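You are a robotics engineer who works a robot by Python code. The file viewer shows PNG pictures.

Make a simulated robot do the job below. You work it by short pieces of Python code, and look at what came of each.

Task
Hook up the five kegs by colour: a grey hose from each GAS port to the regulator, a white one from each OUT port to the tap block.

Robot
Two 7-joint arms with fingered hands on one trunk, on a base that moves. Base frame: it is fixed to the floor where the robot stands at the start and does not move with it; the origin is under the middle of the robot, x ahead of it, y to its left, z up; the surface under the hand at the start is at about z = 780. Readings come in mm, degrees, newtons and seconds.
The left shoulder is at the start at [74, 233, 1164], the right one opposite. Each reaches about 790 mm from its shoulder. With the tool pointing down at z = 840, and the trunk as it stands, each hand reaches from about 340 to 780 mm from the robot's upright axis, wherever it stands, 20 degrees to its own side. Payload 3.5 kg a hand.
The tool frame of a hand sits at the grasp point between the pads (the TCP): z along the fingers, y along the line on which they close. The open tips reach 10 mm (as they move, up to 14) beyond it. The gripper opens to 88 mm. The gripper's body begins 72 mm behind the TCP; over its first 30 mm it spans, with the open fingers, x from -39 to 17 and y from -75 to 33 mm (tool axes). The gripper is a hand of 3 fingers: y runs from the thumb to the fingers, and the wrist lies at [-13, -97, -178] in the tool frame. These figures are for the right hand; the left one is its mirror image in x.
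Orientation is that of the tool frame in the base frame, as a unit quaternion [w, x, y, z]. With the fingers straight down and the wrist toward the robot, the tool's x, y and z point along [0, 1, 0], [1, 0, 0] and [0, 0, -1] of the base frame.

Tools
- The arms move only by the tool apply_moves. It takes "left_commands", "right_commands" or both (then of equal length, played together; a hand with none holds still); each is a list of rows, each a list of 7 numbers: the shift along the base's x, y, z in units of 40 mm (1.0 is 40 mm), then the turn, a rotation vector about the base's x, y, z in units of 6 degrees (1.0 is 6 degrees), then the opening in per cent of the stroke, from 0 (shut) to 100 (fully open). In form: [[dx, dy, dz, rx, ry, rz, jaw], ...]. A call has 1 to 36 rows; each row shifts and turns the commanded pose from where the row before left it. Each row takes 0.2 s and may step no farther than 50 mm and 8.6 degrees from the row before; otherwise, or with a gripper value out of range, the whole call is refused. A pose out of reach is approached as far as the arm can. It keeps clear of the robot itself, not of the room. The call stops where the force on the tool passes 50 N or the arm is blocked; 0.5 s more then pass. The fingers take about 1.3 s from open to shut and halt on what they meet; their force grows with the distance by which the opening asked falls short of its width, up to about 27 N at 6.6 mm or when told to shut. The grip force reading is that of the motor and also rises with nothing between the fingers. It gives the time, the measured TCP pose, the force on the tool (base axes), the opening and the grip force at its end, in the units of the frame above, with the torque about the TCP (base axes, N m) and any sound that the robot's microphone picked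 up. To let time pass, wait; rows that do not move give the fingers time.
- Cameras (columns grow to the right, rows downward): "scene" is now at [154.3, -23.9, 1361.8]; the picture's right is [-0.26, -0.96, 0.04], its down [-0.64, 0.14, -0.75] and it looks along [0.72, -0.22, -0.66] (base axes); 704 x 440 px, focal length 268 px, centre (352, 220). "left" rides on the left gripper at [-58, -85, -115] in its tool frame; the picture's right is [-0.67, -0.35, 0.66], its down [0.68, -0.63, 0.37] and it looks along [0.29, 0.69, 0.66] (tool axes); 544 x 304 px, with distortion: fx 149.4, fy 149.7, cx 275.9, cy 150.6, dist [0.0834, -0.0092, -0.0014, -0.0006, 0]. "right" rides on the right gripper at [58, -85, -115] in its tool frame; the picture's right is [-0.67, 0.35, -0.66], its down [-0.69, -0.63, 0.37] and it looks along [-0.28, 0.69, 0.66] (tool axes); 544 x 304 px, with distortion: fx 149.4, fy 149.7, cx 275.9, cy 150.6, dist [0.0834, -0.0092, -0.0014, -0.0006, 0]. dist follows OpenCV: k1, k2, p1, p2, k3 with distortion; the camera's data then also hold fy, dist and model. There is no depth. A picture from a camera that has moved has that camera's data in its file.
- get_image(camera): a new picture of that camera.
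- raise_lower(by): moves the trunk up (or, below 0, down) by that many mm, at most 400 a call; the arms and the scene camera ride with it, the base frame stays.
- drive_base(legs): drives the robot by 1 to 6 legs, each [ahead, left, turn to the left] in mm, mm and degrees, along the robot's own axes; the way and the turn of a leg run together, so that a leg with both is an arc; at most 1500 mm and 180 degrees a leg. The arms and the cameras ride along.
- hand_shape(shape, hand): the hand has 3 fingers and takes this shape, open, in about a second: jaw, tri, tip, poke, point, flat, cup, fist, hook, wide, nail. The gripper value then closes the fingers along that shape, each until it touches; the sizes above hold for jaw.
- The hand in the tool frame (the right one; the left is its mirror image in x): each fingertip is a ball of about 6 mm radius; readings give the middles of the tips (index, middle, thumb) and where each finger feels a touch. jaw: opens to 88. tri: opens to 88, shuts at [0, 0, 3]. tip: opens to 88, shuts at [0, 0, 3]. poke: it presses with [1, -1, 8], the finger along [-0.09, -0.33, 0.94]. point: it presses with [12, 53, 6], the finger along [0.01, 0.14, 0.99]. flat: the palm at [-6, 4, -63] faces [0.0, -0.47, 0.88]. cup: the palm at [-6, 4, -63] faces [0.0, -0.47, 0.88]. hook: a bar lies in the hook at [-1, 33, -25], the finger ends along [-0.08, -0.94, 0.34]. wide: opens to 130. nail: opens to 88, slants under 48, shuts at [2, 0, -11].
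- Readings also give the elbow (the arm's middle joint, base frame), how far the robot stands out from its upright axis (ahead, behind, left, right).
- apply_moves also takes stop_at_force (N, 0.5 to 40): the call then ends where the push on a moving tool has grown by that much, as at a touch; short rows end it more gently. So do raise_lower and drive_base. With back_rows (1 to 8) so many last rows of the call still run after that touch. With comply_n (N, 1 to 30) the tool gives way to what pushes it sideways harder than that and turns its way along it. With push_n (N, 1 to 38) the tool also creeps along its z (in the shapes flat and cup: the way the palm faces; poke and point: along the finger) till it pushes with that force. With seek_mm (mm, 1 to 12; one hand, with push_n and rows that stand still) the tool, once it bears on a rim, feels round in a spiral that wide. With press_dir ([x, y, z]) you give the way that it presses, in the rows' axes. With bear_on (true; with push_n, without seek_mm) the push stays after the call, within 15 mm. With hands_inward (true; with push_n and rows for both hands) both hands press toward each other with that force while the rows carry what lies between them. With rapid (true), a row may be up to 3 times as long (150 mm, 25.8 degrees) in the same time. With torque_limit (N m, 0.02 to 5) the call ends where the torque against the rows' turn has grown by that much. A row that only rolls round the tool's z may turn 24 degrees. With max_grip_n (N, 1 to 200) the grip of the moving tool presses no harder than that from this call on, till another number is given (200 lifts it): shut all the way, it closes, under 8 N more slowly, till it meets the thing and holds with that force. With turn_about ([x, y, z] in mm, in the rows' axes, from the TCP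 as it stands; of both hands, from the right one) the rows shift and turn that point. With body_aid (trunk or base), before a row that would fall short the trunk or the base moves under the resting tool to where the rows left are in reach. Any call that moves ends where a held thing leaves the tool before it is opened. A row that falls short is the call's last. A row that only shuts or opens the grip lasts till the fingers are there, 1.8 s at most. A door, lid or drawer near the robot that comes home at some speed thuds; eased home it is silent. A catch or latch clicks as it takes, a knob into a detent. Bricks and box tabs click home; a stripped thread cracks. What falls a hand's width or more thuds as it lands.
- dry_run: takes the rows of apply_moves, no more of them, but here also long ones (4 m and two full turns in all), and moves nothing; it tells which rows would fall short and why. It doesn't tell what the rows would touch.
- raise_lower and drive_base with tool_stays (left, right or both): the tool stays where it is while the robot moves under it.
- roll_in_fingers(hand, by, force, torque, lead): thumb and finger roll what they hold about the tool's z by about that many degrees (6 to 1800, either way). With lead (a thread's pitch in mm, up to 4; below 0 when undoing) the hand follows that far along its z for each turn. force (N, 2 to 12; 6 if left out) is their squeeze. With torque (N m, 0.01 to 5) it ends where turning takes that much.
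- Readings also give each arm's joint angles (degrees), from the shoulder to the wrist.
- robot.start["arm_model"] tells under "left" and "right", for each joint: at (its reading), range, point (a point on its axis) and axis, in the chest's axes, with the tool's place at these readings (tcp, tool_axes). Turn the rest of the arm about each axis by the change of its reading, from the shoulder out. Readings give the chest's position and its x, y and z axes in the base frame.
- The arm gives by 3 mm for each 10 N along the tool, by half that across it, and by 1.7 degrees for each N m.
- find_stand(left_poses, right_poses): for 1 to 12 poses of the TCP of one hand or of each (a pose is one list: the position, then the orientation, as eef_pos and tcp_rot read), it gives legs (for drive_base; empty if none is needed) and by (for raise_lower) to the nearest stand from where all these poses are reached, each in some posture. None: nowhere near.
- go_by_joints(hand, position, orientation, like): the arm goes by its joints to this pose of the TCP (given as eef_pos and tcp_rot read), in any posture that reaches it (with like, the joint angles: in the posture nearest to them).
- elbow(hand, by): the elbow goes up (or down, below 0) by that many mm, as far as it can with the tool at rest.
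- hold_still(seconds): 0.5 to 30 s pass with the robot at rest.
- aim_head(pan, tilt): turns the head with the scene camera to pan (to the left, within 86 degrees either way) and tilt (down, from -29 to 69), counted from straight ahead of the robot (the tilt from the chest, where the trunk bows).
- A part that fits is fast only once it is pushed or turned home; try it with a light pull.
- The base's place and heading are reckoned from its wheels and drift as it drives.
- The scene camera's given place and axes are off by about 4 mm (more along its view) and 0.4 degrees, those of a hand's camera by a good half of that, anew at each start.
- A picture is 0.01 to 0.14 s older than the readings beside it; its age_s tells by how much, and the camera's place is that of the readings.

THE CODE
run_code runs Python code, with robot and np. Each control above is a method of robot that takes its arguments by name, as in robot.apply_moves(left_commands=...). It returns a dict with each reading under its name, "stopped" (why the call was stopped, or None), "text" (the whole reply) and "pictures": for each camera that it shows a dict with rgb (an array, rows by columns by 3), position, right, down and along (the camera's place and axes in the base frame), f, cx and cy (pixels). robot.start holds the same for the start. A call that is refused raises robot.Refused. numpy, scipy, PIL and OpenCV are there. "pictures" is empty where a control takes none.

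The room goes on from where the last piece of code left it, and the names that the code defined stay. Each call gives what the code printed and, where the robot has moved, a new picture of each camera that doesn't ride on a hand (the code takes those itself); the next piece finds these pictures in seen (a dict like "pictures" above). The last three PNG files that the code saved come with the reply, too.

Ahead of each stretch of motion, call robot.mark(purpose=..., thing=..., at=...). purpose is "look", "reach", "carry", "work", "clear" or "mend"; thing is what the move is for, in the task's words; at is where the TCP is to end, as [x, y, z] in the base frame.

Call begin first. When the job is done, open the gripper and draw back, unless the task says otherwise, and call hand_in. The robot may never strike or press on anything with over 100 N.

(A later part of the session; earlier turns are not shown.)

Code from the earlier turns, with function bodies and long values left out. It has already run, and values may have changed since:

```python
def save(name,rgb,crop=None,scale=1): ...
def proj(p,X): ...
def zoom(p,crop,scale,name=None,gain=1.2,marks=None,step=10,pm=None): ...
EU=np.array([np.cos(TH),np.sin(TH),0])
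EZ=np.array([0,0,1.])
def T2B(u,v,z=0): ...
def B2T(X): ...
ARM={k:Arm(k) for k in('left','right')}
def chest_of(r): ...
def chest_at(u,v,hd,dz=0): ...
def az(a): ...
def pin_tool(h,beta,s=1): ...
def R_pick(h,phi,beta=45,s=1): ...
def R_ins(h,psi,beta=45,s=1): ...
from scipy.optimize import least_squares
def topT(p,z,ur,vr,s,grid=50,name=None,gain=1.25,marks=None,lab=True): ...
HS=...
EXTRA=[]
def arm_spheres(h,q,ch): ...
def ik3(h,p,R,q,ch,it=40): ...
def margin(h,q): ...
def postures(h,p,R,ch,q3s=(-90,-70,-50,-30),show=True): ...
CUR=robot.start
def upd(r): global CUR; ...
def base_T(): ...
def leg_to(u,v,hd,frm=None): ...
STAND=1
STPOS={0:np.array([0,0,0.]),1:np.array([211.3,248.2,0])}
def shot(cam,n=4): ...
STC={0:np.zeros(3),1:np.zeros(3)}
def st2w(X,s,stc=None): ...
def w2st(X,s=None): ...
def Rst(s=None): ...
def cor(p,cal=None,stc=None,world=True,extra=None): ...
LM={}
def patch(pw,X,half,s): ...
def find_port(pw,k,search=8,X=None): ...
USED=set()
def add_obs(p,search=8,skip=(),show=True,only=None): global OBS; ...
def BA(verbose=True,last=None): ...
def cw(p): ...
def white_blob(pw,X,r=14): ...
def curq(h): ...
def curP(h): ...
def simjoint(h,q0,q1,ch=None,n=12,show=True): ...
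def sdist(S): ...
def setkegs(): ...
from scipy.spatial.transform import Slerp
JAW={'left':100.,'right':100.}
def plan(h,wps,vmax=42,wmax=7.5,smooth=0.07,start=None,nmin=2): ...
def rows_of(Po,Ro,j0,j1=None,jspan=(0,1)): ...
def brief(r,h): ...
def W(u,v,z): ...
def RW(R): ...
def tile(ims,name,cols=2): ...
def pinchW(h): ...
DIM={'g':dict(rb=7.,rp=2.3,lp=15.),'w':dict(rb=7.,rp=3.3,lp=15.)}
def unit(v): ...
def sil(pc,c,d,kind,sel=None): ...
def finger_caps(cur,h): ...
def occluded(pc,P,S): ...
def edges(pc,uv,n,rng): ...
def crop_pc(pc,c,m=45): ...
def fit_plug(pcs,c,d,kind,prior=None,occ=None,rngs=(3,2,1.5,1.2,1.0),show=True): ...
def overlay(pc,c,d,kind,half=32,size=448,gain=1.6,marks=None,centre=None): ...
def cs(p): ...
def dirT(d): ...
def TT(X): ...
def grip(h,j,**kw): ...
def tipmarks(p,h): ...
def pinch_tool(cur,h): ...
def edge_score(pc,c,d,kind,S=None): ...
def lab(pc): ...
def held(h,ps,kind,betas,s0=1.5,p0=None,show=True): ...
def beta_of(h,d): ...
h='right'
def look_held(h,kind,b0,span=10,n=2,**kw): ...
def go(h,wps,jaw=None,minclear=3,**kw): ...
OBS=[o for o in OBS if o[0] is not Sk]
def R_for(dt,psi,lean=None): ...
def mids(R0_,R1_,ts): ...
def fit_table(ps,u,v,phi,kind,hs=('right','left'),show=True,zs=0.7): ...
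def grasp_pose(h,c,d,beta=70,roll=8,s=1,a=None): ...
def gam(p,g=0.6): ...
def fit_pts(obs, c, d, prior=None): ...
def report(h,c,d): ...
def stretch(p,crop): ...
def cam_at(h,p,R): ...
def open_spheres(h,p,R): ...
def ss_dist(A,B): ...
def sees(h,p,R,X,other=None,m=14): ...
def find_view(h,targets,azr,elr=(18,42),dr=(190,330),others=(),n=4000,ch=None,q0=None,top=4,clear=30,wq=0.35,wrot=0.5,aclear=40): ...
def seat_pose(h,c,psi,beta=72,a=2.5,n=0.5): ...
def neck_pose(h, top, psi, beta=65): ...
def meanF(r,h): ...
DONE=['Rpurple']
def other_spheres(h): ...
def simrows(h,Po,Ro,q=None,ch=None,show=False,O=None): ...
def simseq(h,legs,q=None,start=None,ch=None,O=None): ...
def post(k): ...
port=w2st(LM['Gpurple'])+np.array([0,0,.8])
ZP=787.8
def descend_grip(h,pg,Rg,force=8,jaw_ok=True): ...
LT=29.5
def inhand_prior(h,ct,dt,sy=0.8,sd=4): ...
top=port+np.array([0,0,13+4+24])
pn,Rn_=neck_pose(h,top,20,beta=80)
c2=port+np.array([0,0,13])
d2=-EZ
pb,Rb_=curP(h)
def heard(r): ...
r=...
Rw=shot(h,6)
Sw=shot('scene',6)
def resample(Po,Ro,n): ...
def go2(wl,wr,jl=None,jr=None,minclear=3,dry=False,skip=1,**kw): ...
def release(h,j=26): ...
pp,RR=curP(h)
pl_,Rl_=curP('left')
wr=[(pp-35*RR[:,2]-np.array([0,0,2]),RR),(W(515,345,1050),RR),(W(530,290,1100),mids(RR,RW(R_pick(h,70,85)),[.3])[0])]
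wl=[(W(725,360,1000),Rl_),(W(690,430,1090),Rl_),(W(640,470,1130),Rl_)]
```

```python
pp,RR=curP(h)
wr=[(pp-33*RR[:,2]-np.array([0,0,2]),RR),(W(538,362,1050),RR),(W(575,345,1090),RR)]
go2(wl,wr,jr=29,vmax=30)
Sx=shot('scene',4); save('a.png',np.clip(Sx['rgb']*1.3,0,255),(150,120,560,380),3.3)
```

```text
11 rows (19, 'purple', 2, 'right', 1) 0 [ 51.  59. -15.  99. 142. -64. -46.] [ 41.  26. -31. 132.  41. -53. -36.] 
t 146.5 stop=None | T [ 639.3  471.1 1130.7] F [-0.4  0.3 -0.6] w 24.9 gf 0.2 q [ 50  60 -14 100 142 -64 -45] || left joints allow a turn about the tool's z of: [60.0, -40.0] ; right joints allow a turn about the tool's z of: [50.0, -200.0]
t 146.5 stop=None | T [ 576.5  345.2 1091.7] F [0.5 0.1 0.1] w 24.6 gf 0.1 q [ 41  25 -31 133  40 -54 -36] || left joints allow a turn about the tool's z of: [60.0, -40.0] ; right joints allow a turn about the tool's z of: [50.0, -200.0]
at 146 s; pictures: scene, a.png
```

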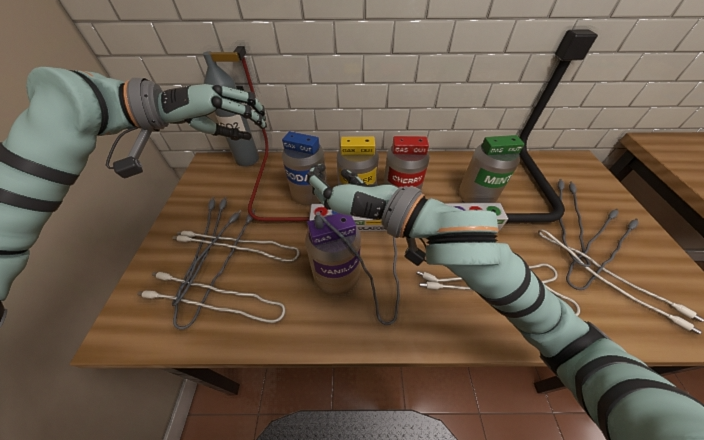

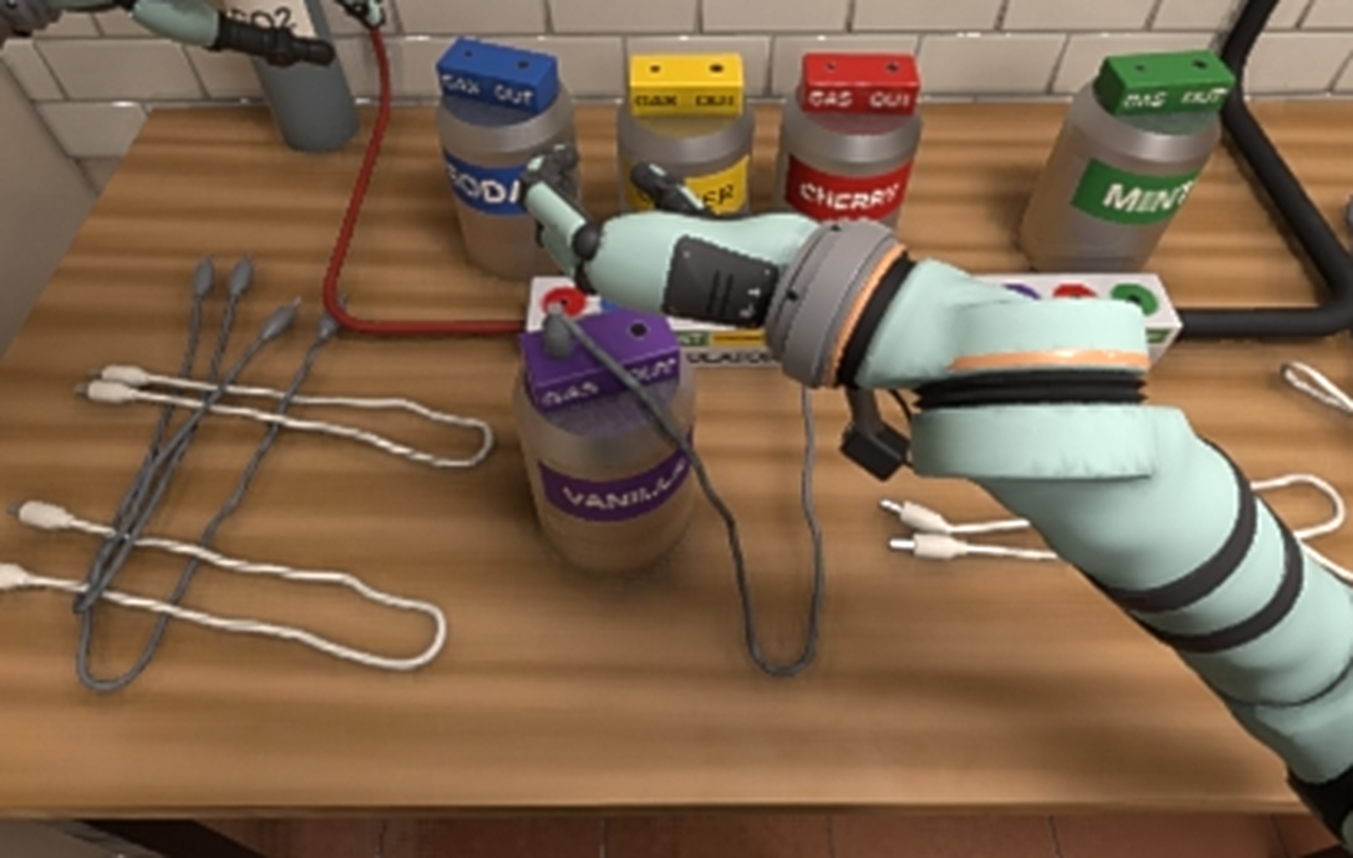

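```python
def bestq(h,p,R,ch,q3s=(-70,-50,-30)):
    out=[]
    for q in postures(h,p,R,ch,q3s=q3s,show=False):
        out.append('%s m%d c%d'%(q.round(0).astype(int).tolist(),margin(h,q),sdist(arm_spheres(h,q,ch)[0])[0]))
    return out
for vb in(40,):
    ch=chest_at(110,vb,0)
    for nm,p,R in (('W2b',T2B(655,75,791),R_pick(h,57,82)),('W1a',T2B(566,135,791),R_pick(h,65,82)),('W3a',T2B(455,-376,791),R_pick(h,-130,82)),('W3a s-1',T2B(455,-376,791),R_pick(h,-130,82,-1)),('Tred',T2B(735,-7,846),R_ins(h,0,82)),('Tyel',T2B(735,131,846),R_ins(h,0,82))):
        print(vb,nm,*bestq(h,p,R,ch),sep='\n    ')
def drive(u,v,hd=0,**kw):
    global STAND
    b=base_T(); w=B2T(st2w(T2B(b[0],b[1]),STAND)); lg=leg_to(u,v,hd,frm=(w[0],w[1],b[2]+STC[STAND][2]))
    r=upd(robot.drive_base(legs=[lg],**kw)); new_stand(); print('stop',r['stopped'],'base',np.round(base_T(),1),heard(r)); return r
def new_stand():
    global STAND
    x,y,_=CUR['robot x, y, heading']; s=STAND+1; STPOS[s]=np.array([x,y,0.]); STC[s]=np.r_[(st2w(STPOS[s],STAND)-STPOS[s])[:2],STC[STAND][2]]; STAND=s
def register(ps,search=14,verbose=False):
    # shift of the present stand from the ports seen in these pictures
    for it,se in enumerate((search,5,3)):
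        obs=[]
        for p in ps:
            pw=cor(p)
            for k in LM:
                if k in USED: continue
                f=find_port(pw,k,se)
                if f is not None: obs.append((p,k,proj(pw,f[0])[0]))
        s=ps[0]['stand']; x0=STC[s].copy()
        def res(x):
            stc=dict(STC); stc[s]=x
            return np.concatenate([proj(cor(p,stc=stc),LM[k])[0]-uv for p,k,uv in obs]+[(x-x0)/np.array([60,60,4])])
        so=least_squares(res,x0,loss='soft_l1',f_scale=0.3); STC[s]=so.x
    e=np.abs(so.fun[:-3]).reshape(-1,2).max(1); print('stand',s,STC[s],'n',len(obs),'median err',np.median(e).round(2),'bad',[(o[0]['cam'][0],o[1],round(x,1)) for o,x in zip(obs,e) if x>0.8])
    for (p,k,uv),x in zip(obs,e):
        if x<1.0: OBS.append((p,k,uv,0.25 if k[0] in'RT' else 0.3))
robot.mark(purpose='reach',thing='white hose plug',at=W(655,75,791).tolist())
drive(110,40)
S2=shot('scene',6); L2=shot('left',6); R2_=shot('right',4)
register([S2,L2])
save('a.png',np.clip(L2['rgb']*1.3,0,255),None,1.6)
topT(cw(S2),788,(400,950),(-520,300),1.7,name='b.png',gain=1.4)
```

```text
40
    W2b
    [69, 11, -70, 73, 168, 109, -104] m-3 c5
    [69, 11, -70, 73, 58, -109, 146] m26 c5
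    [56, 3, -50, 73, 144, 114, -123] m20 c5
    [56, 3, -50, 73, 39, -114, 132] m26 c5
    [45, -10, -30, 72, 123, 109, -138] m13 c5
    [45, -10, -30, 72, 13, -109, 113] m13 c5
40
    W1a
    [62, 4, -70, 84, 152, 122, -112] m12 c22
    [62, 4, -70, 84, 56, -122, 152] m20 c22
    [44, -7, -50, 83, 124, 122, -136] m15 c22
    [44, -7, -50, 83, 28, -122, 129] m15 c22
    [26, -26, -30, 82, 104, 104, -149] m-3 c22
    [26, -26, -30, 82, -11, -104, 96] m-3 c22
40
    W3a
    [50, 79, -70, 87, -99, 105, 21] m56 c22
    [50, 79, -70, 87, 148, -105, -92] m16 c22
    [38, 75, -50, 87, -113, 117, 18] m47 c22
    [38, 75, -50, 87, 145, -117, -83] m18 c22
    [28, 67, -30, 86, -134, 134, 10] m29 c22
    [28, 67, -30, 86, 146, -134, -71] m18 c22
40
    W3a s-1
    [36, 91, -70, 131, 176, 90, -94] m-12 c22
    [36, 91, -70, 131, 49, -90, 139] m12 c22
    [19, 87, -50, 131, 175, 93, -103] m-10 c22
    [19, 87, -50, 131, 51, -93, 133] m13 c22
    [4, 78, -30, 130, 170, 99, -116] m-6 c22
    [4, 78, -30, 130, 51, -99, 125] m14 c22
40
    Tred
    [53, 37, -70, 85, 117, 27, -154] m18 c-3
    [53, 37, -70, 85, -49, -27, 40] m58 c-3
    [41, 30, -50, 85, 137, 14, 177] m-4 c-3
    [41, 30, -50, 85, -36, -14, 4] m53 c-4
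    [31, 18, -30, 84, -148, 13, 83] m16 c-3
    [31, 18, -30, 84, 39, -13, -91] m40 c-3
40
    Tyel
    [59, 15, -70, 69, 124, 32, -167] m4 c-3
    [59, 15, -70, 69, -39, -32, 29] m38 c-3
    [47, 8, -50, 69, 133, 20, 168] m3 c-3
    [47, 8, -50, 69, -37, -20, -2] m31 c-3
    [38, -3, -30, 68, 175, 12, 108] m-10 c-3
    [38, -3, -30, 68, 1, -12, -66] m20 c-3
stop None base [106.   37.1  -0.2] []
stand 2 [ 4.66 -1.97  0.38] n 19 median err 0.34 bad [('s', 'Opurple', np.float64(0.8)), ('l', 'Tblue', np.float64(1.4)), ('l', 'Tpurple', np.float64(1.1))]
at 149 s; pictures: scene, a.png, b.png
```

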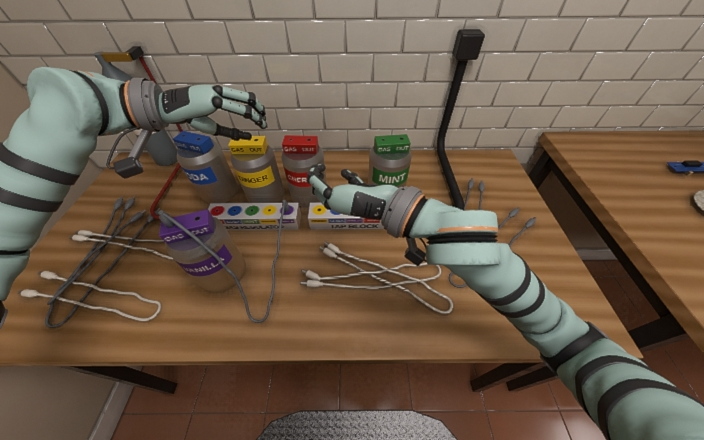

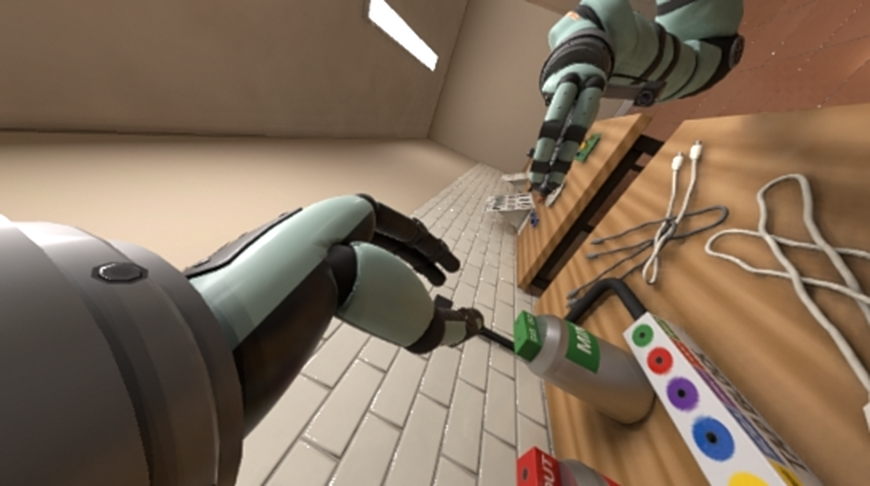

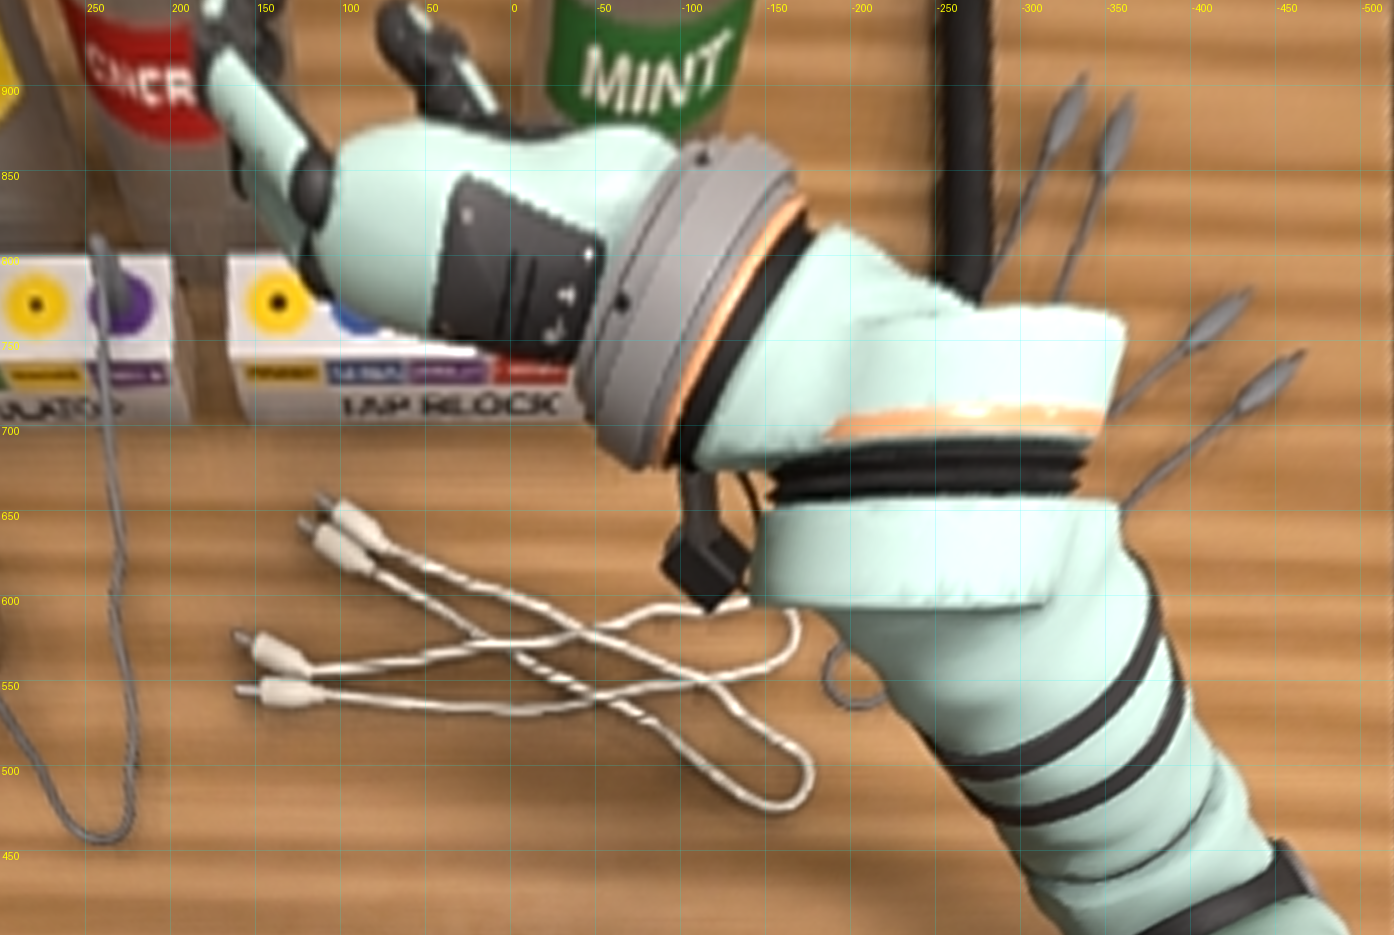

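```python
HS[9]=[61,-93,-123,20]; HS[10]=[30,-78,-125,22]
def pre_pose(h,u,v,phi,up=45,beta=82,roll=4,s=1):
    pg,Rg,ct,dt=grasp_pose(h,W(u,v,ZP),Rst().T@az(phi),beta=beta,roll=roll,a=3,s=s); return pg+np.array([0,0,up]),Rg
c,d=fit_table([S2],644,92,55,'w')
pre,Rg=pre_pose(h,644,92,55,50); pp,RR=curP(h); pre=pre-20*(Rst().T@az(55))
robot.mark(purpose='reach',thing='white hose plug',at=(pre-np.array([0,0,50])).tolist())
wps=[(W(600,70,990),mids(RR,Rg,[.6])[0]),(pre,Rg)]
go(h,wps,dry=True); go(h,wps,jaw=27)
Ra=shot(h,6); Sa=shot('scene',6)
register([Sa],search=4)
def maps(ps,u,v,half=45,s=6,z=None,name='a.png',gain=1.3,marks=None):
    tile([topT(cw(gam(p,.8)),z or ZP,(u-half,u+half),(v-half,v+half),s,grid=10,gain=gain,marks=marks) for p in ps],name,min(3,len(ps)))
maps([Ra,Sa],630,88,50,6.5)
```

```text
fit [(46, 0.43)] sd [1.  0.7 0.7 3.1 2.1]
plug [642.   89.1 787.8] (53.4, -0.2)
21 rows {'qend': array([  39.,  -21.,  -22.,   81.,   -4., -113.,  104.]), 'err': 0.0, 'marg': 2, 'clear': (52, 'tap', 0)} every row is in reach
t 155.6 stop=None | T [632.4  74.1 844.3] F [ 0.1 -0.2 -0.1] w 24.0 gf 0.0 q [  53   -1  -44   83   37 -132  137] || right joints allow a turn about the tool's z of: [20.0, -200.0]
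stand 2 [5.03 1.32 0.18] n 16 median err 0.09 bad []
at 156 s; pictures: scene, a.png
```

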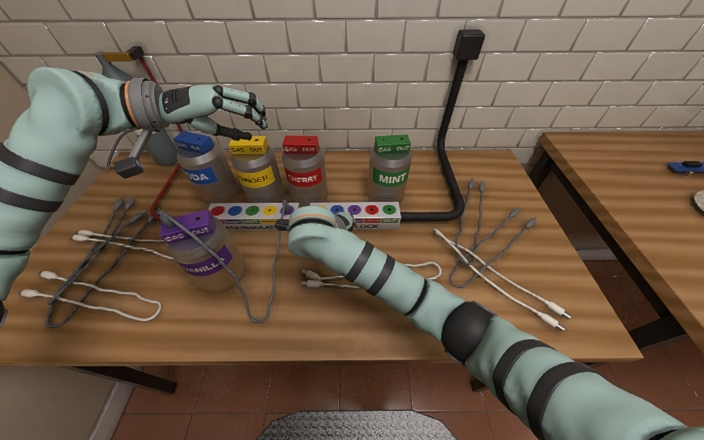

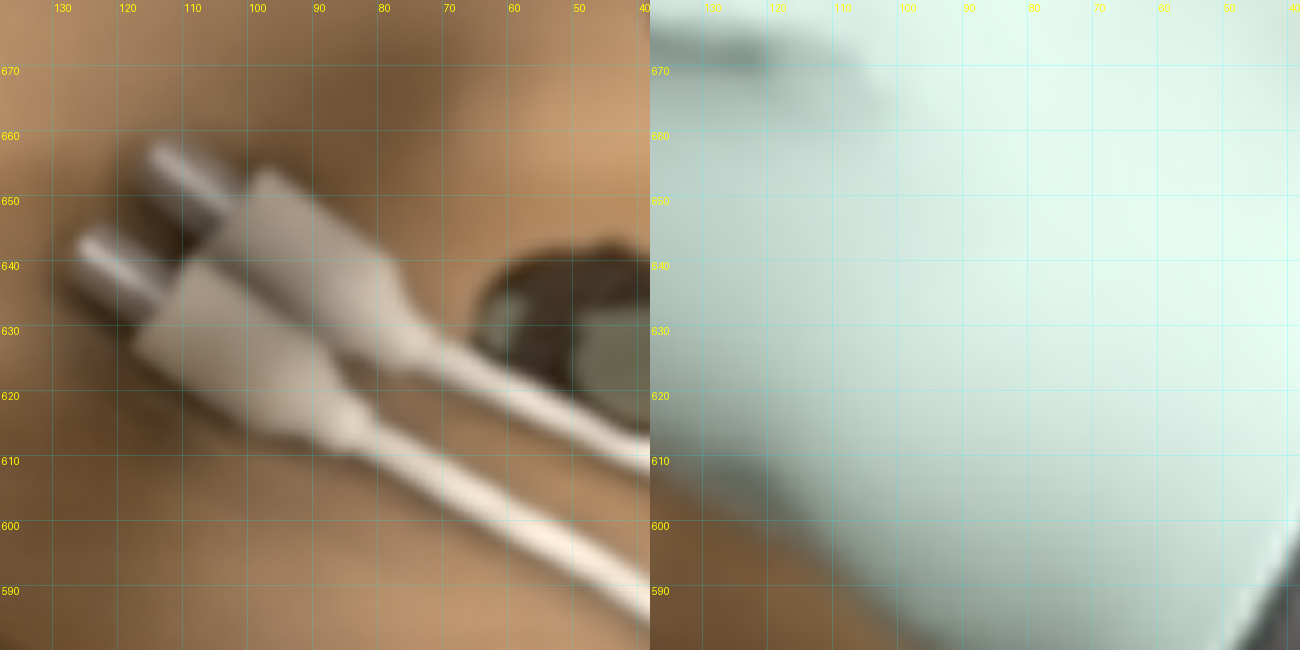

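```python
DIM['w'].update(rp=4.2,rb=7.3)
c=W(640.5,92.5,ZP); d=Rst().T@az(55)
pg,Rg,ct,dt=grasp_pose(h,c,d,beta=82,roll=4,a=3); yv=unit(Rg[:,1]*np.array([1,1,0])); Z=EZ
robot.mark(purpose='reach',thing='white hose plug',at=pg.tolist())
p1=pg-31*d+10*yv
go(h,[(p1+22*Z,Rg),(p1+9*Z,Rg)],vmax=20); print('off',B2T(curP(h)[0]-p1))
r=go(h,[(p1+5*Z,Rg),(p1-2*Z,Rg)],vmax=2.5,stop_at_force=2.5,smooth=0,minclear=-99,check=False); print('off',B2T(curP(h)[0]-p1))
Rb=shot(h,4)
if (curP(h)[0]-p1)[2]<3.5:
    z0=(curP(h)[0]-p1)[2]+1.5
    go(h,[(pg-25*d+4*yv+z0*Z,Rg),(pg-12*d+2.5*yv+z0*Z,Rg),(pg+1.5*yv+z0*Z,Rg)],vmax=7,minclear=-99,check=False); print('off',B2T(curP(h)[0]-pg))
Rc=shot(h,4)
maps([Rb,Rc],630,88,50,6.5)
```

```text
t 156.9 stop=None | T [630.6  59.6 798.2] F [0.5 0.3 0.7] w 24.0 gf 0.0 q [  51    3  -50   81   35 -123  136] || right joints allow a turn about the tool's z of: [30.0, -100.0]
off [ 0.24 -0.44  7.27]
t 158.6 stop=stopped in row 6 (right hand): the force on the tool changed by as much as was asked; the commanded pose now lies on the row's line, as far along as the tool got | T [629.7  60.5 792.1] F [ 0.5 -0.8  0.6] w 24.1 gf 0.0 q [  50    3  -50   81   34 -121  137] || right joints allow a turn about the tool's z of: [30.0, -100.0] ; stopped in row 6 (right hand): the force on the tool changed by as much as was asked; the commanded pose now lies on the row's line, as far along as the tool got
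off [-0.65  0.51  1.17]
t 160.3 stop=None | T [641.9  89.4 793. ] F [0.  0.2 0.2] w 24.2 gf 0.0 q [  55   -2  -50   72   34 -118  136] || right joints allow a turn about the tool's z of: [30.0, -100.0]
off [ 1.97 -1.77  2.07]
at 160 s; pictures: scene, a.png
```

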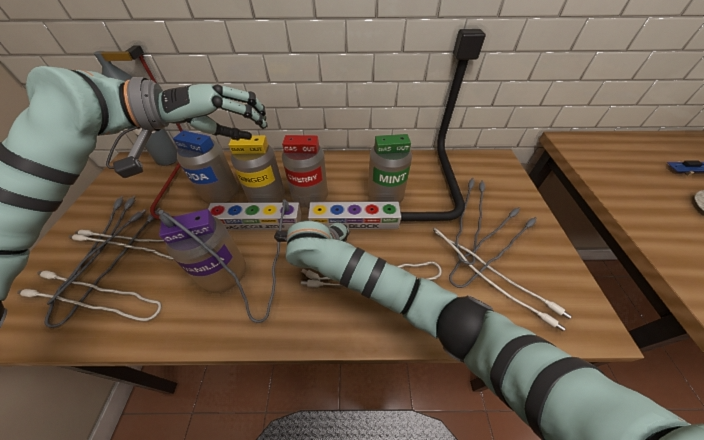

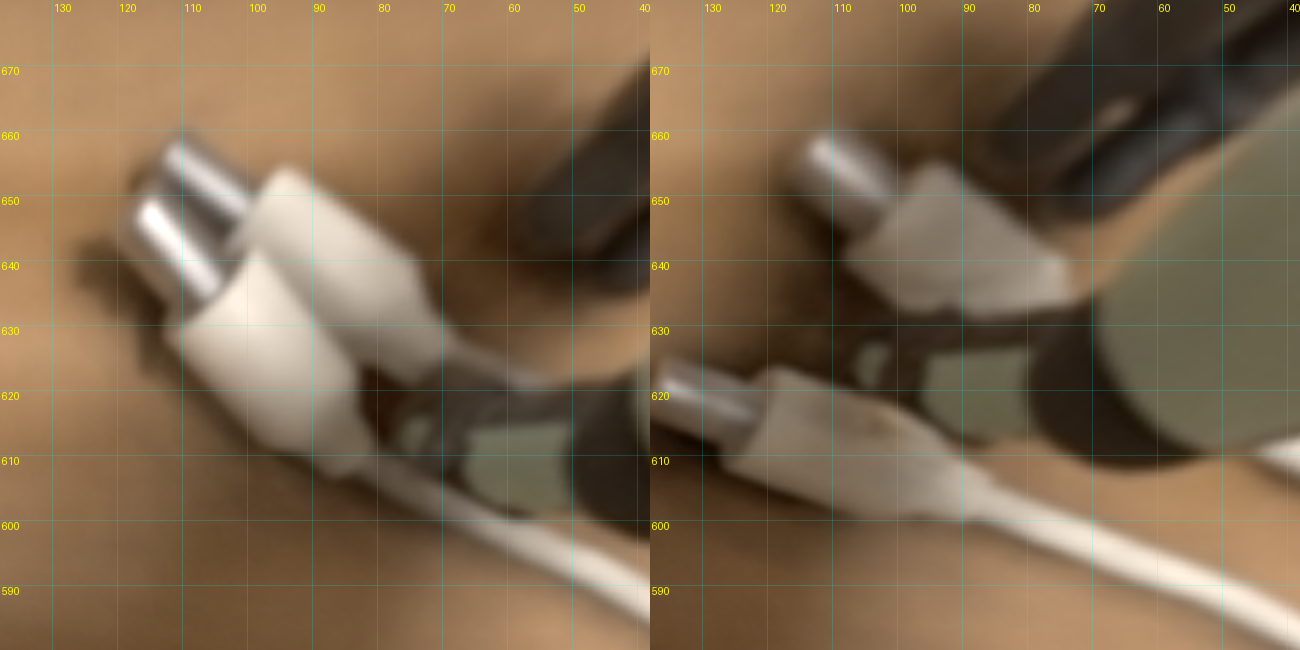

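```python
DIM['w'].update(rp=4.5)
def touch_grip(h,pg,Rg,force=8):
    r=go(h,[(pg+np.array([0,0,-5]),Rg)],vmax=2,stop_at_force=2.5,smooth=0,minclear=-99,check=False)
    off=B2T(curP(h)[0]-pg); print('off',off)
    if off[2]>3.5: raise RuntimeError('stopped high')
    grip(h,0,push_n=3,press_dir=[0,0,-1],max_grip_n=force); print('off',B2T(curP(h)[0]-pg),CUR[h+'_fingertips'])
def pshow(h,ps,c,d,kind,port=None,name='a.png',size=600,half=32):
    tile([overlay(cs(gam(p)),c,d,kind,size=size,marks=[port] if port is not None else None,centre=c+(16 if port is not None else 8)*d,gain=1.25,half=half) for p in ps],name,len(ps))
touch_grip(h,pg-0.7*d,Rg)
Rd=shot(h,4); pp,RR=curP(h); ct=np.array([0.3,-0.3,3.2]); dt=pin_tool(h,82)
pshow(h,[Rd],pp+RR@ct,RR@dt,'w',name='b.png',size=450)
ft=np.array(CUR[h+'_fingertips']); assert 20<ft[0,1]-ft[2,1]<28 and ft[1,1]>7
port=w2st(LM['Tred'])+np.array([0,0,.8]); print(TT(port))
Ri=R_for(pin_tool(h,78),-8); tgt=port+np.array([0,0,7])-Ri@(ct+LT*dt); Rm=mids(RR,Ri,[.03,.5,.92])
robot.mark(purpose='carry',thing='white hose plug to the tap block red port',at=(tgt-np.array([0,0,24])).tolist())
wps=[(pp+np.array([0,0,40])-8*EU,Rm[0]),(W(650,50,880),Rm[1]),(W(705,0,885),Rm[2]),(tgt,Ri)]
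go(h,wps,dry=True); go(h,wps); print(CUR['right_fingertips'])
Rv=shot(h,8); Sv=shot('scene',8); Lv=shot('left',6); pp,RR=curP(h); c=pp+RR@ct; d=RR@dt; print(TT(c+LT*d))
pshow(h,[Rv,Sv,Lv],c,d,'w',port,size=500)
```

```text
t 161.5 stop=stopped in row 3 (right hand): the force on the tool changed by as much as was asked; the commanded pose now lies on the row's line, as far along as the tool got | T [641.8  91.4 790.7] F [-0.3 -0.4  0.1] w 24.1 gf 0.1 q [  55   -2  -50   71   33 -118  136] || right joints allow a turn about the tool's z of: [20.0, -100.0] ; stopped in row 3 (right hand): the force on the tool changed by as much as was asked; the commanded pose now lies on the row's line, as far along as the tool got
off [ 2.28  0.8  -0.23]
t 162.9 stop=None | T [641.1  89.8 792. ] F [ 0.  -0.1  2.7] w 10.0 gf 7.9 q [  55   -2  -50   71   33 -118  136] || right_touch: [[5.5, 8.4, 2.9], [-10.6, 8.2, 5.1], [0.3, -7.8, 2.7]] ; right joints allow a turn about the tool's z of: [30.0, -100.0]
off [ 1.57 -0.75  1.07] [[6.3, 11.6, 2.9], [-9.4, 11.3, 3.0], [0.2, -10.6, 3.3]]
[735.1  -8.6 829.7]
20 rows {'qend': array([  92.,   33., -121.,   90.,  -13.,  -65.,   80.]), 'err': 0.0, 'marg': 22, 'clear': (21, 'table', 2)} every row is in reach
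t 167.3 stop=None | T [735.   -7.5 863.4] F [-0.8 -0.5 -0.9] w 10.0 gf 8.3 q [  92   34 -121   90  -14  -64   79] || right_touch: [[4.9, 7.9, 3.1], [-8.1, 7.0, 2.6], [0.3, -7.0, 3.0]] ; right joints allow a turn about the tool's z of: [120.0, -100.0]
[[5.1, 11.5, 2.6], [-9.4, 10.7, 3.1], [0.0, -10.9, 2.1]]
[735.7  -8.  833. ]
at 172 s; pictures: scene, b.png, a.png
```

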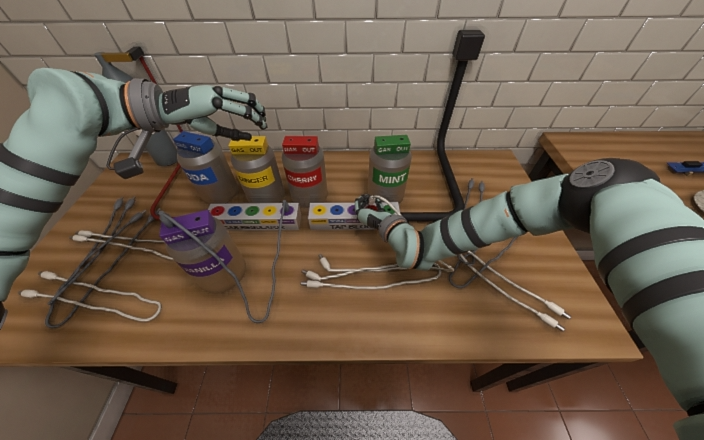

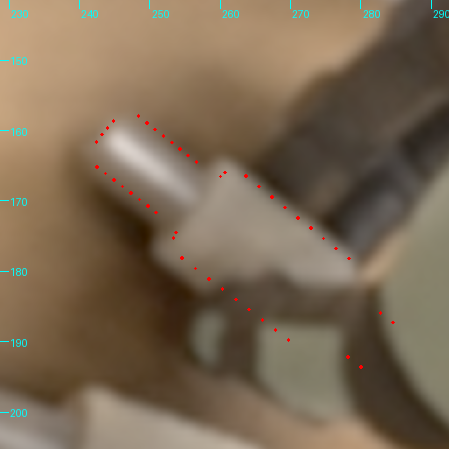

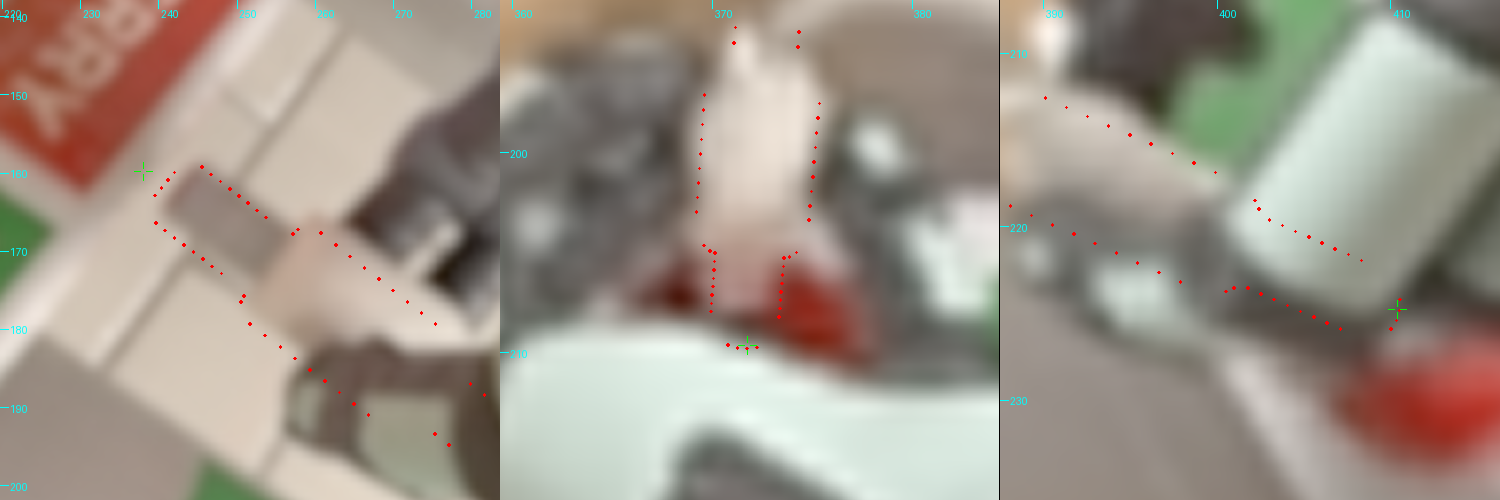

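```python
DIM['w'].update(rp=4.0); LT=29.; DIM['w']['lp']=DIM['g']['lp']=17.
def enter(h,e,depth=11.5):
    # e: from the pin's tip to the hole
    pp,RR=curP(h); p_in=pp+e; n=max(1,int(round((-e[2]-1)/1.8)))
    rows=[list(np.r_[e[:2],e[2]+1]/n/40)+[0,0,0,0]]*n
    if n>=2: rows=[list(np.r_[e[:2]/(n-1),(e[2]+1)/n]/40)+[0,0,0,0]]*(n-1)+[[0,0,(e[2]+1)/n/40,0,0,0,0]]
    rows+=[[0,0,-1.5/40,0,0,0,0]]*4
    r=upd(robot.apply_moves(**{h+'_commands':rows},stop_at_force=4)); off=B2T(curP(h)[0]-p_in); print('mouth',r['stopped'] is not None,off,B2T(r[h+'_force']))
    if r['stopped'] and off[2]>-3: return p_in,False
    n=max(1,int(round((depth+off[2]+1)/1.6)))
    r=upd(robot.apply_moves(**{h+'_commands':[[0,0,-1.6/40,0,0,0,0]]*n},stop_at_force=6,comply_n=1)); off=B2T(curP(h)[0]-p_in); print('in',r['stopped'] is not None,off,B2T(r[h+'_force']),CUR[h+'_fingertips'],heard(r))
    return p_in,off[2]<-8
def to_neck(h,port,psi,beta,gap=5.5,s=1):
    pp,RR=curP(h); pn,Rn_=neck_pose(h,port+np.array([0,0,12.5+gap+23]),psi,beta)
    Po,Ro=plan(h,[(pn,Rn_)],vmax=12,wmax=5); rows=[[0,0,1/40,0,0,0,14],[0,0,1/40,0,0,0,23]]+rows_of(Po-np.linspace(0,2,len(Po))[:,None]*EZ,Ro,23,17,(.6,1))
    r=upd(robot.apply_moves(**{h+'_commands':rows})); JAW[h]=17; off=curP(h)[0]-pn; print('neck off',B2T(off),r['stopped'])
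    if np.hypot(*off[:2])>2.2:
        r=upd(robot.apply_moves(**{h+'_commands':[list(-off*np.array([1,1,0])/80)+[0,0,0,17]]*2})); print('  ->',B2T(curP(h)[0]-pn))
    return pn
def press(h,maxf=24):
    r=upd(robot.apply_moves(**{h+'_commands':[[0,0,0,0,0,0,0]]},max_grip_n=14)); JAW[h]=0; print('shut',CUR[h+'_fingertips'],r.get(h+'_touch'))
    pb=curP(h)[0]
    for n in(11,2,2,2,2):
        r=upd(robot.apply_moves(**{h+'_commands':[[0,0,-1.6/40,0,0,0,0]]*n},stop_at_force=maxf,comply_n=1)); print(r['stopped'] is not None,'F',B2T(r[h+'_force']),'moved',B2T(curP(h)[0]-pb),heard(r))
        if heard(r): return True
        if r[h+'_force'][2]>maxf-1 or r['stopped'] or (curP(h)[0]-pb)[2]<-17: break
    return False
robot.mark(purpose='work',thing='white hose plug into the tap block red port',at=(pp-np.array([0,0,16])).tolist())
e=port-(c+LT*d)+T2B(0.2,-0.45,0); print(B2T(e))
p_in,ok=enter(h,e)
Rw=shot(h,4); Sw=shot('scene',4); pp,RR=curP(h)
pshow(h,[Rw,Sw],pp+RR@ct,RR@dt,'w',port,size=450)
if ok:
    to_neck(h,port,-8,68); Rw=shot(h,4)
    ok=press(h); Rx=shot(h,4); Sx=shot('scene',4)
    pshow(h,[Rw,Rx,Sx],port+np.array([0,0,12.5]),-EZ,'w',None,size=450,name='b.png',half=38)
```

```text
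[-0.44 -1.04 -3.82]
mouth False [-1.47 -0.73 -2.28] [-0.4   0.81  0.5 ]
in False [ -1.4   -0.92 -12.18] [0.15 0.16 0.3 ] [[5.0, 12.0, 3.2], [-10.2, 9.6, 1.7], [0.5, -7.4, 1.2]] []
neck off [ 0.31  0.63 -0.69] None
shut [[5.0, 11.2, 3.8], [-9.9, 3.3, 3.9], [-0.6, -13.7, 3.1]] [[4.9, 7.0, 6.4], None, [0.2, -8.0, 3.1]]
False F [-0.02 -0.54  0.5 ] moved [  0.58   0.75 -17.3 ] []
at 181 s; pictures: scene, a.png, b.png
```

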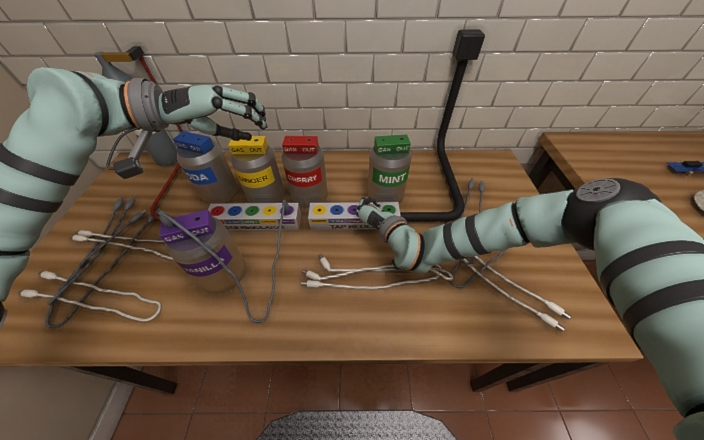

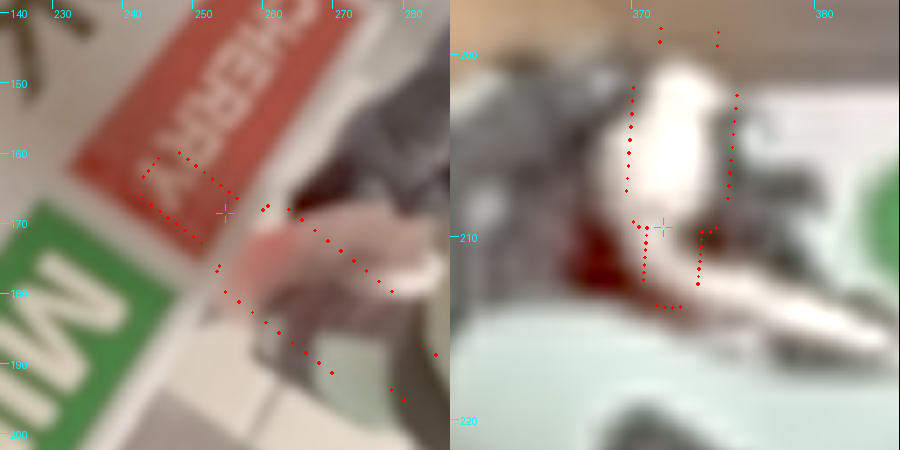

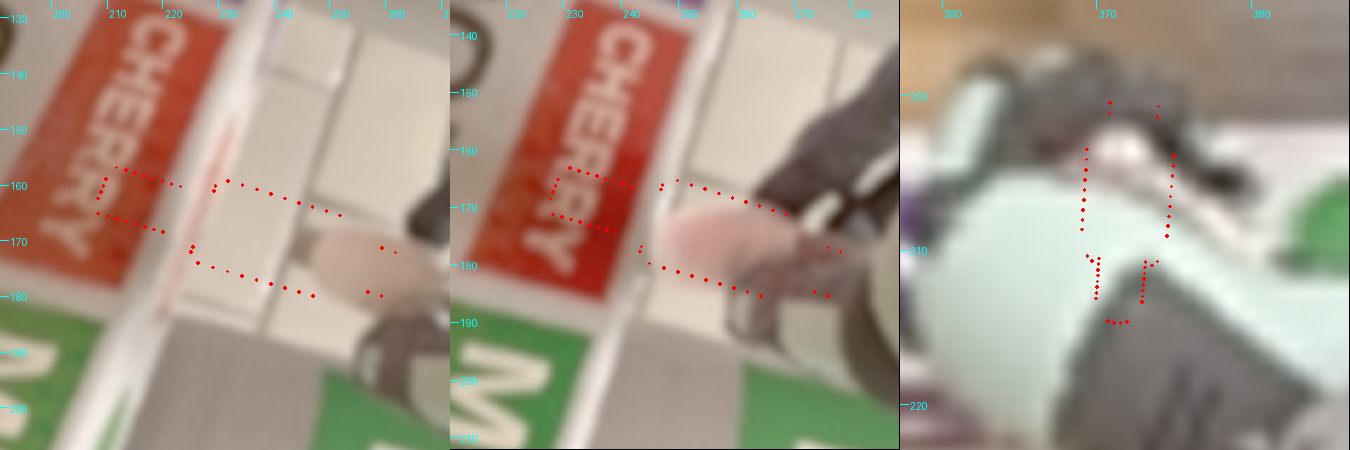

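```python
print(CUR['right_fingertips'],CUR.get('right_touch'),TT(curP(h)[0]),CUR['right_grip_force'])
Rx=shot(h,8); Sx=shot('scene',6); Lx=shot('left',6)
tile([zoom(cs(gam(Rx)),(220,140,320,230),6.6,gain=1.25,marks=[port]),zoom(cs(gam(Lx)),(375,190,445,253),9.4,gain=1.2,marks=[port]),zoom(cs(gam(Sx)),(345,180,415,243),9.4,gain=1.2,marks=[port]),zoom(cs(gam(Rv)),(220,140,320,230),6.6,gain=1.25,marks=[port])],'a.png',2)
```

```text
[[3.1, 11.9, 5.3], [-8.5, -2.7, 0.7], [-0.7, -8.8, 2.5]] [[4.2, 8.6, 5.3], [-5.6, -2.1, 2.9], [-0.8, -4.6, 2.8]] [735.   -7.3 855.6] 14.0
at 181 s; pictures: a.png
```

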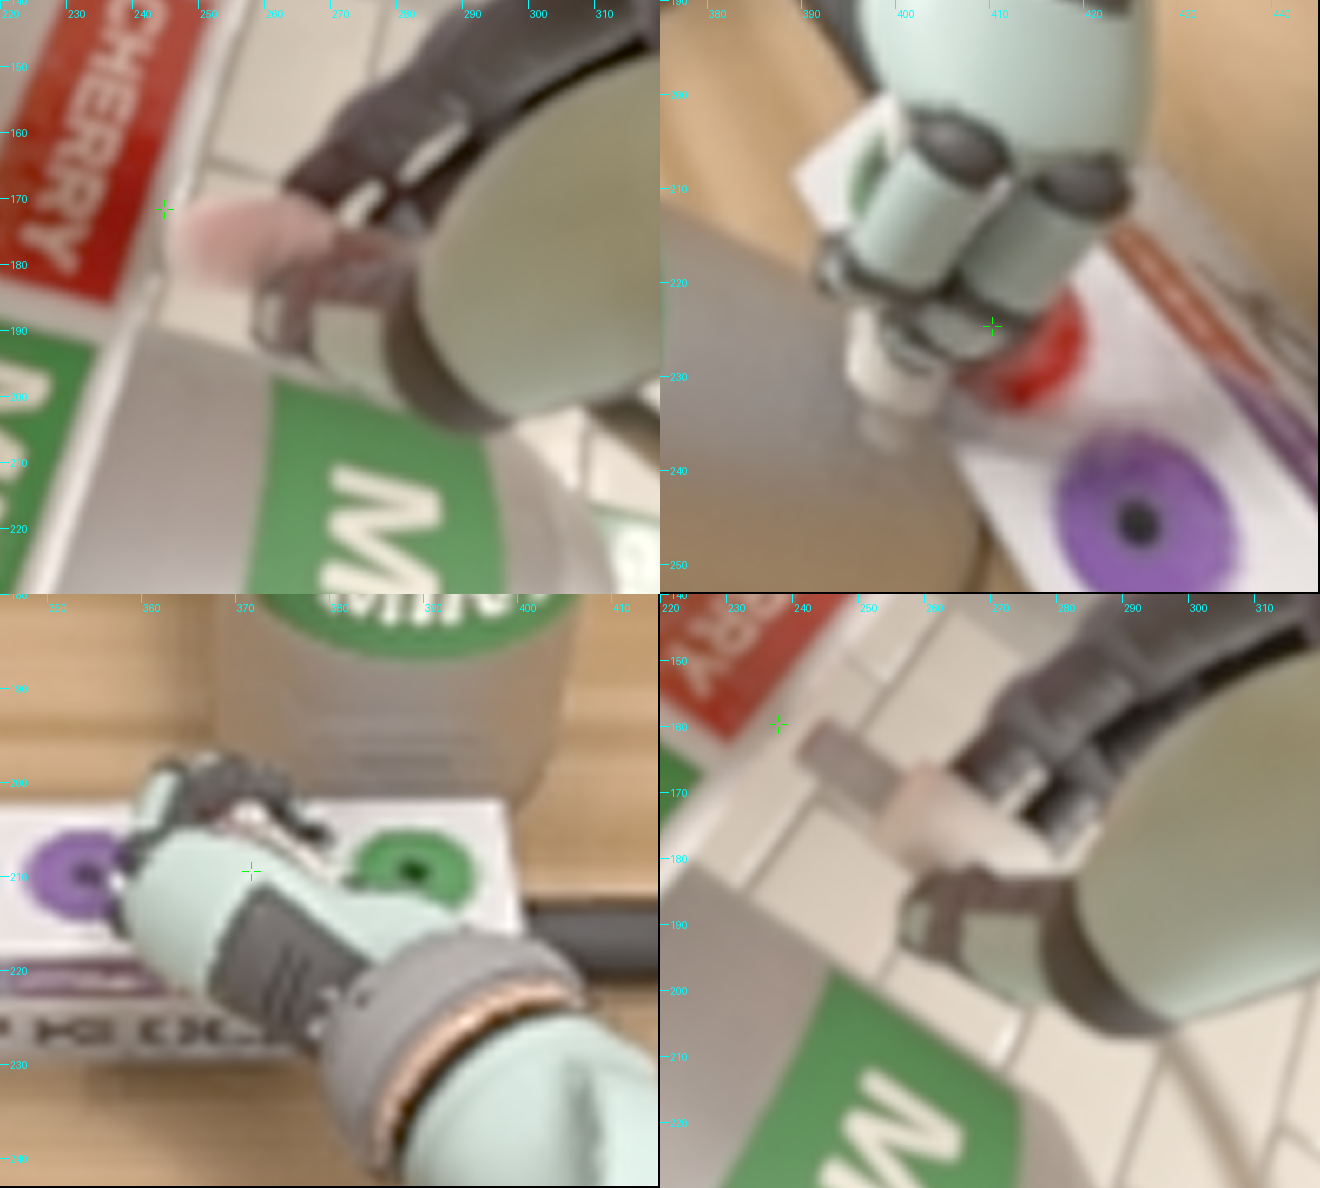

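```python
pp,RR=curP(h); Rp=RW(R_pick(h,72,50)); Rm=mids(RR,Rp,[.05,.55,1])
Xp=W(632,-45,803)
wps=[(pp+np.array([0,0,22])-8*EU,Rm[0]),(W(665,-35,885),Rm[1]),(Xp+np.array([0,0,40])-8*az(72),Rp),(Xp,Rp)]
robot.mark(purpose='mend',thing='white hose plug',at=Xp.tolist())
go(h,wps,dry=True); r=go(h,wps,max_grip_n=9,wmax=7); print(CUR['right_fingertips'])
Ra=shot(h,4); Sa=shot('scene',4)
tile([zoom(gam(Ra),(200,130,320,240),5.5,gain=1.25),topT(cw(Sa),788,(480,760),(-220,180),2.2,gain=1.4)],'a.png',2)
```

```text
19 rows {'qend': array([ 57.,  51., -77., 107.,  21., -55., 147.]), 'err': 0.0, 'marg': 25, 'clear': (17, 'tap', 2)} every row is in reach
t 185.1 stop=None | T [631.1 -46.2 803.2] F [ 1.4 -0.2  1.3] w 0.1 gf 9.1 q [ 57  52 -77 108  22 -56 147] || right_touch: [[4.8, 8.2, 5.1], [-5.2, -3.4, 2.2], [-0.8, -6.0, 2.6]] ; right joints allow a turn about the tool's z of: [80.0, -330.0]
[[4.7, 11.0, 5.1], [-8.7, -3.4, 1.0], [-0.9, -9.2, 2.4]]
at 185 s; pictures: scene, a.png
```

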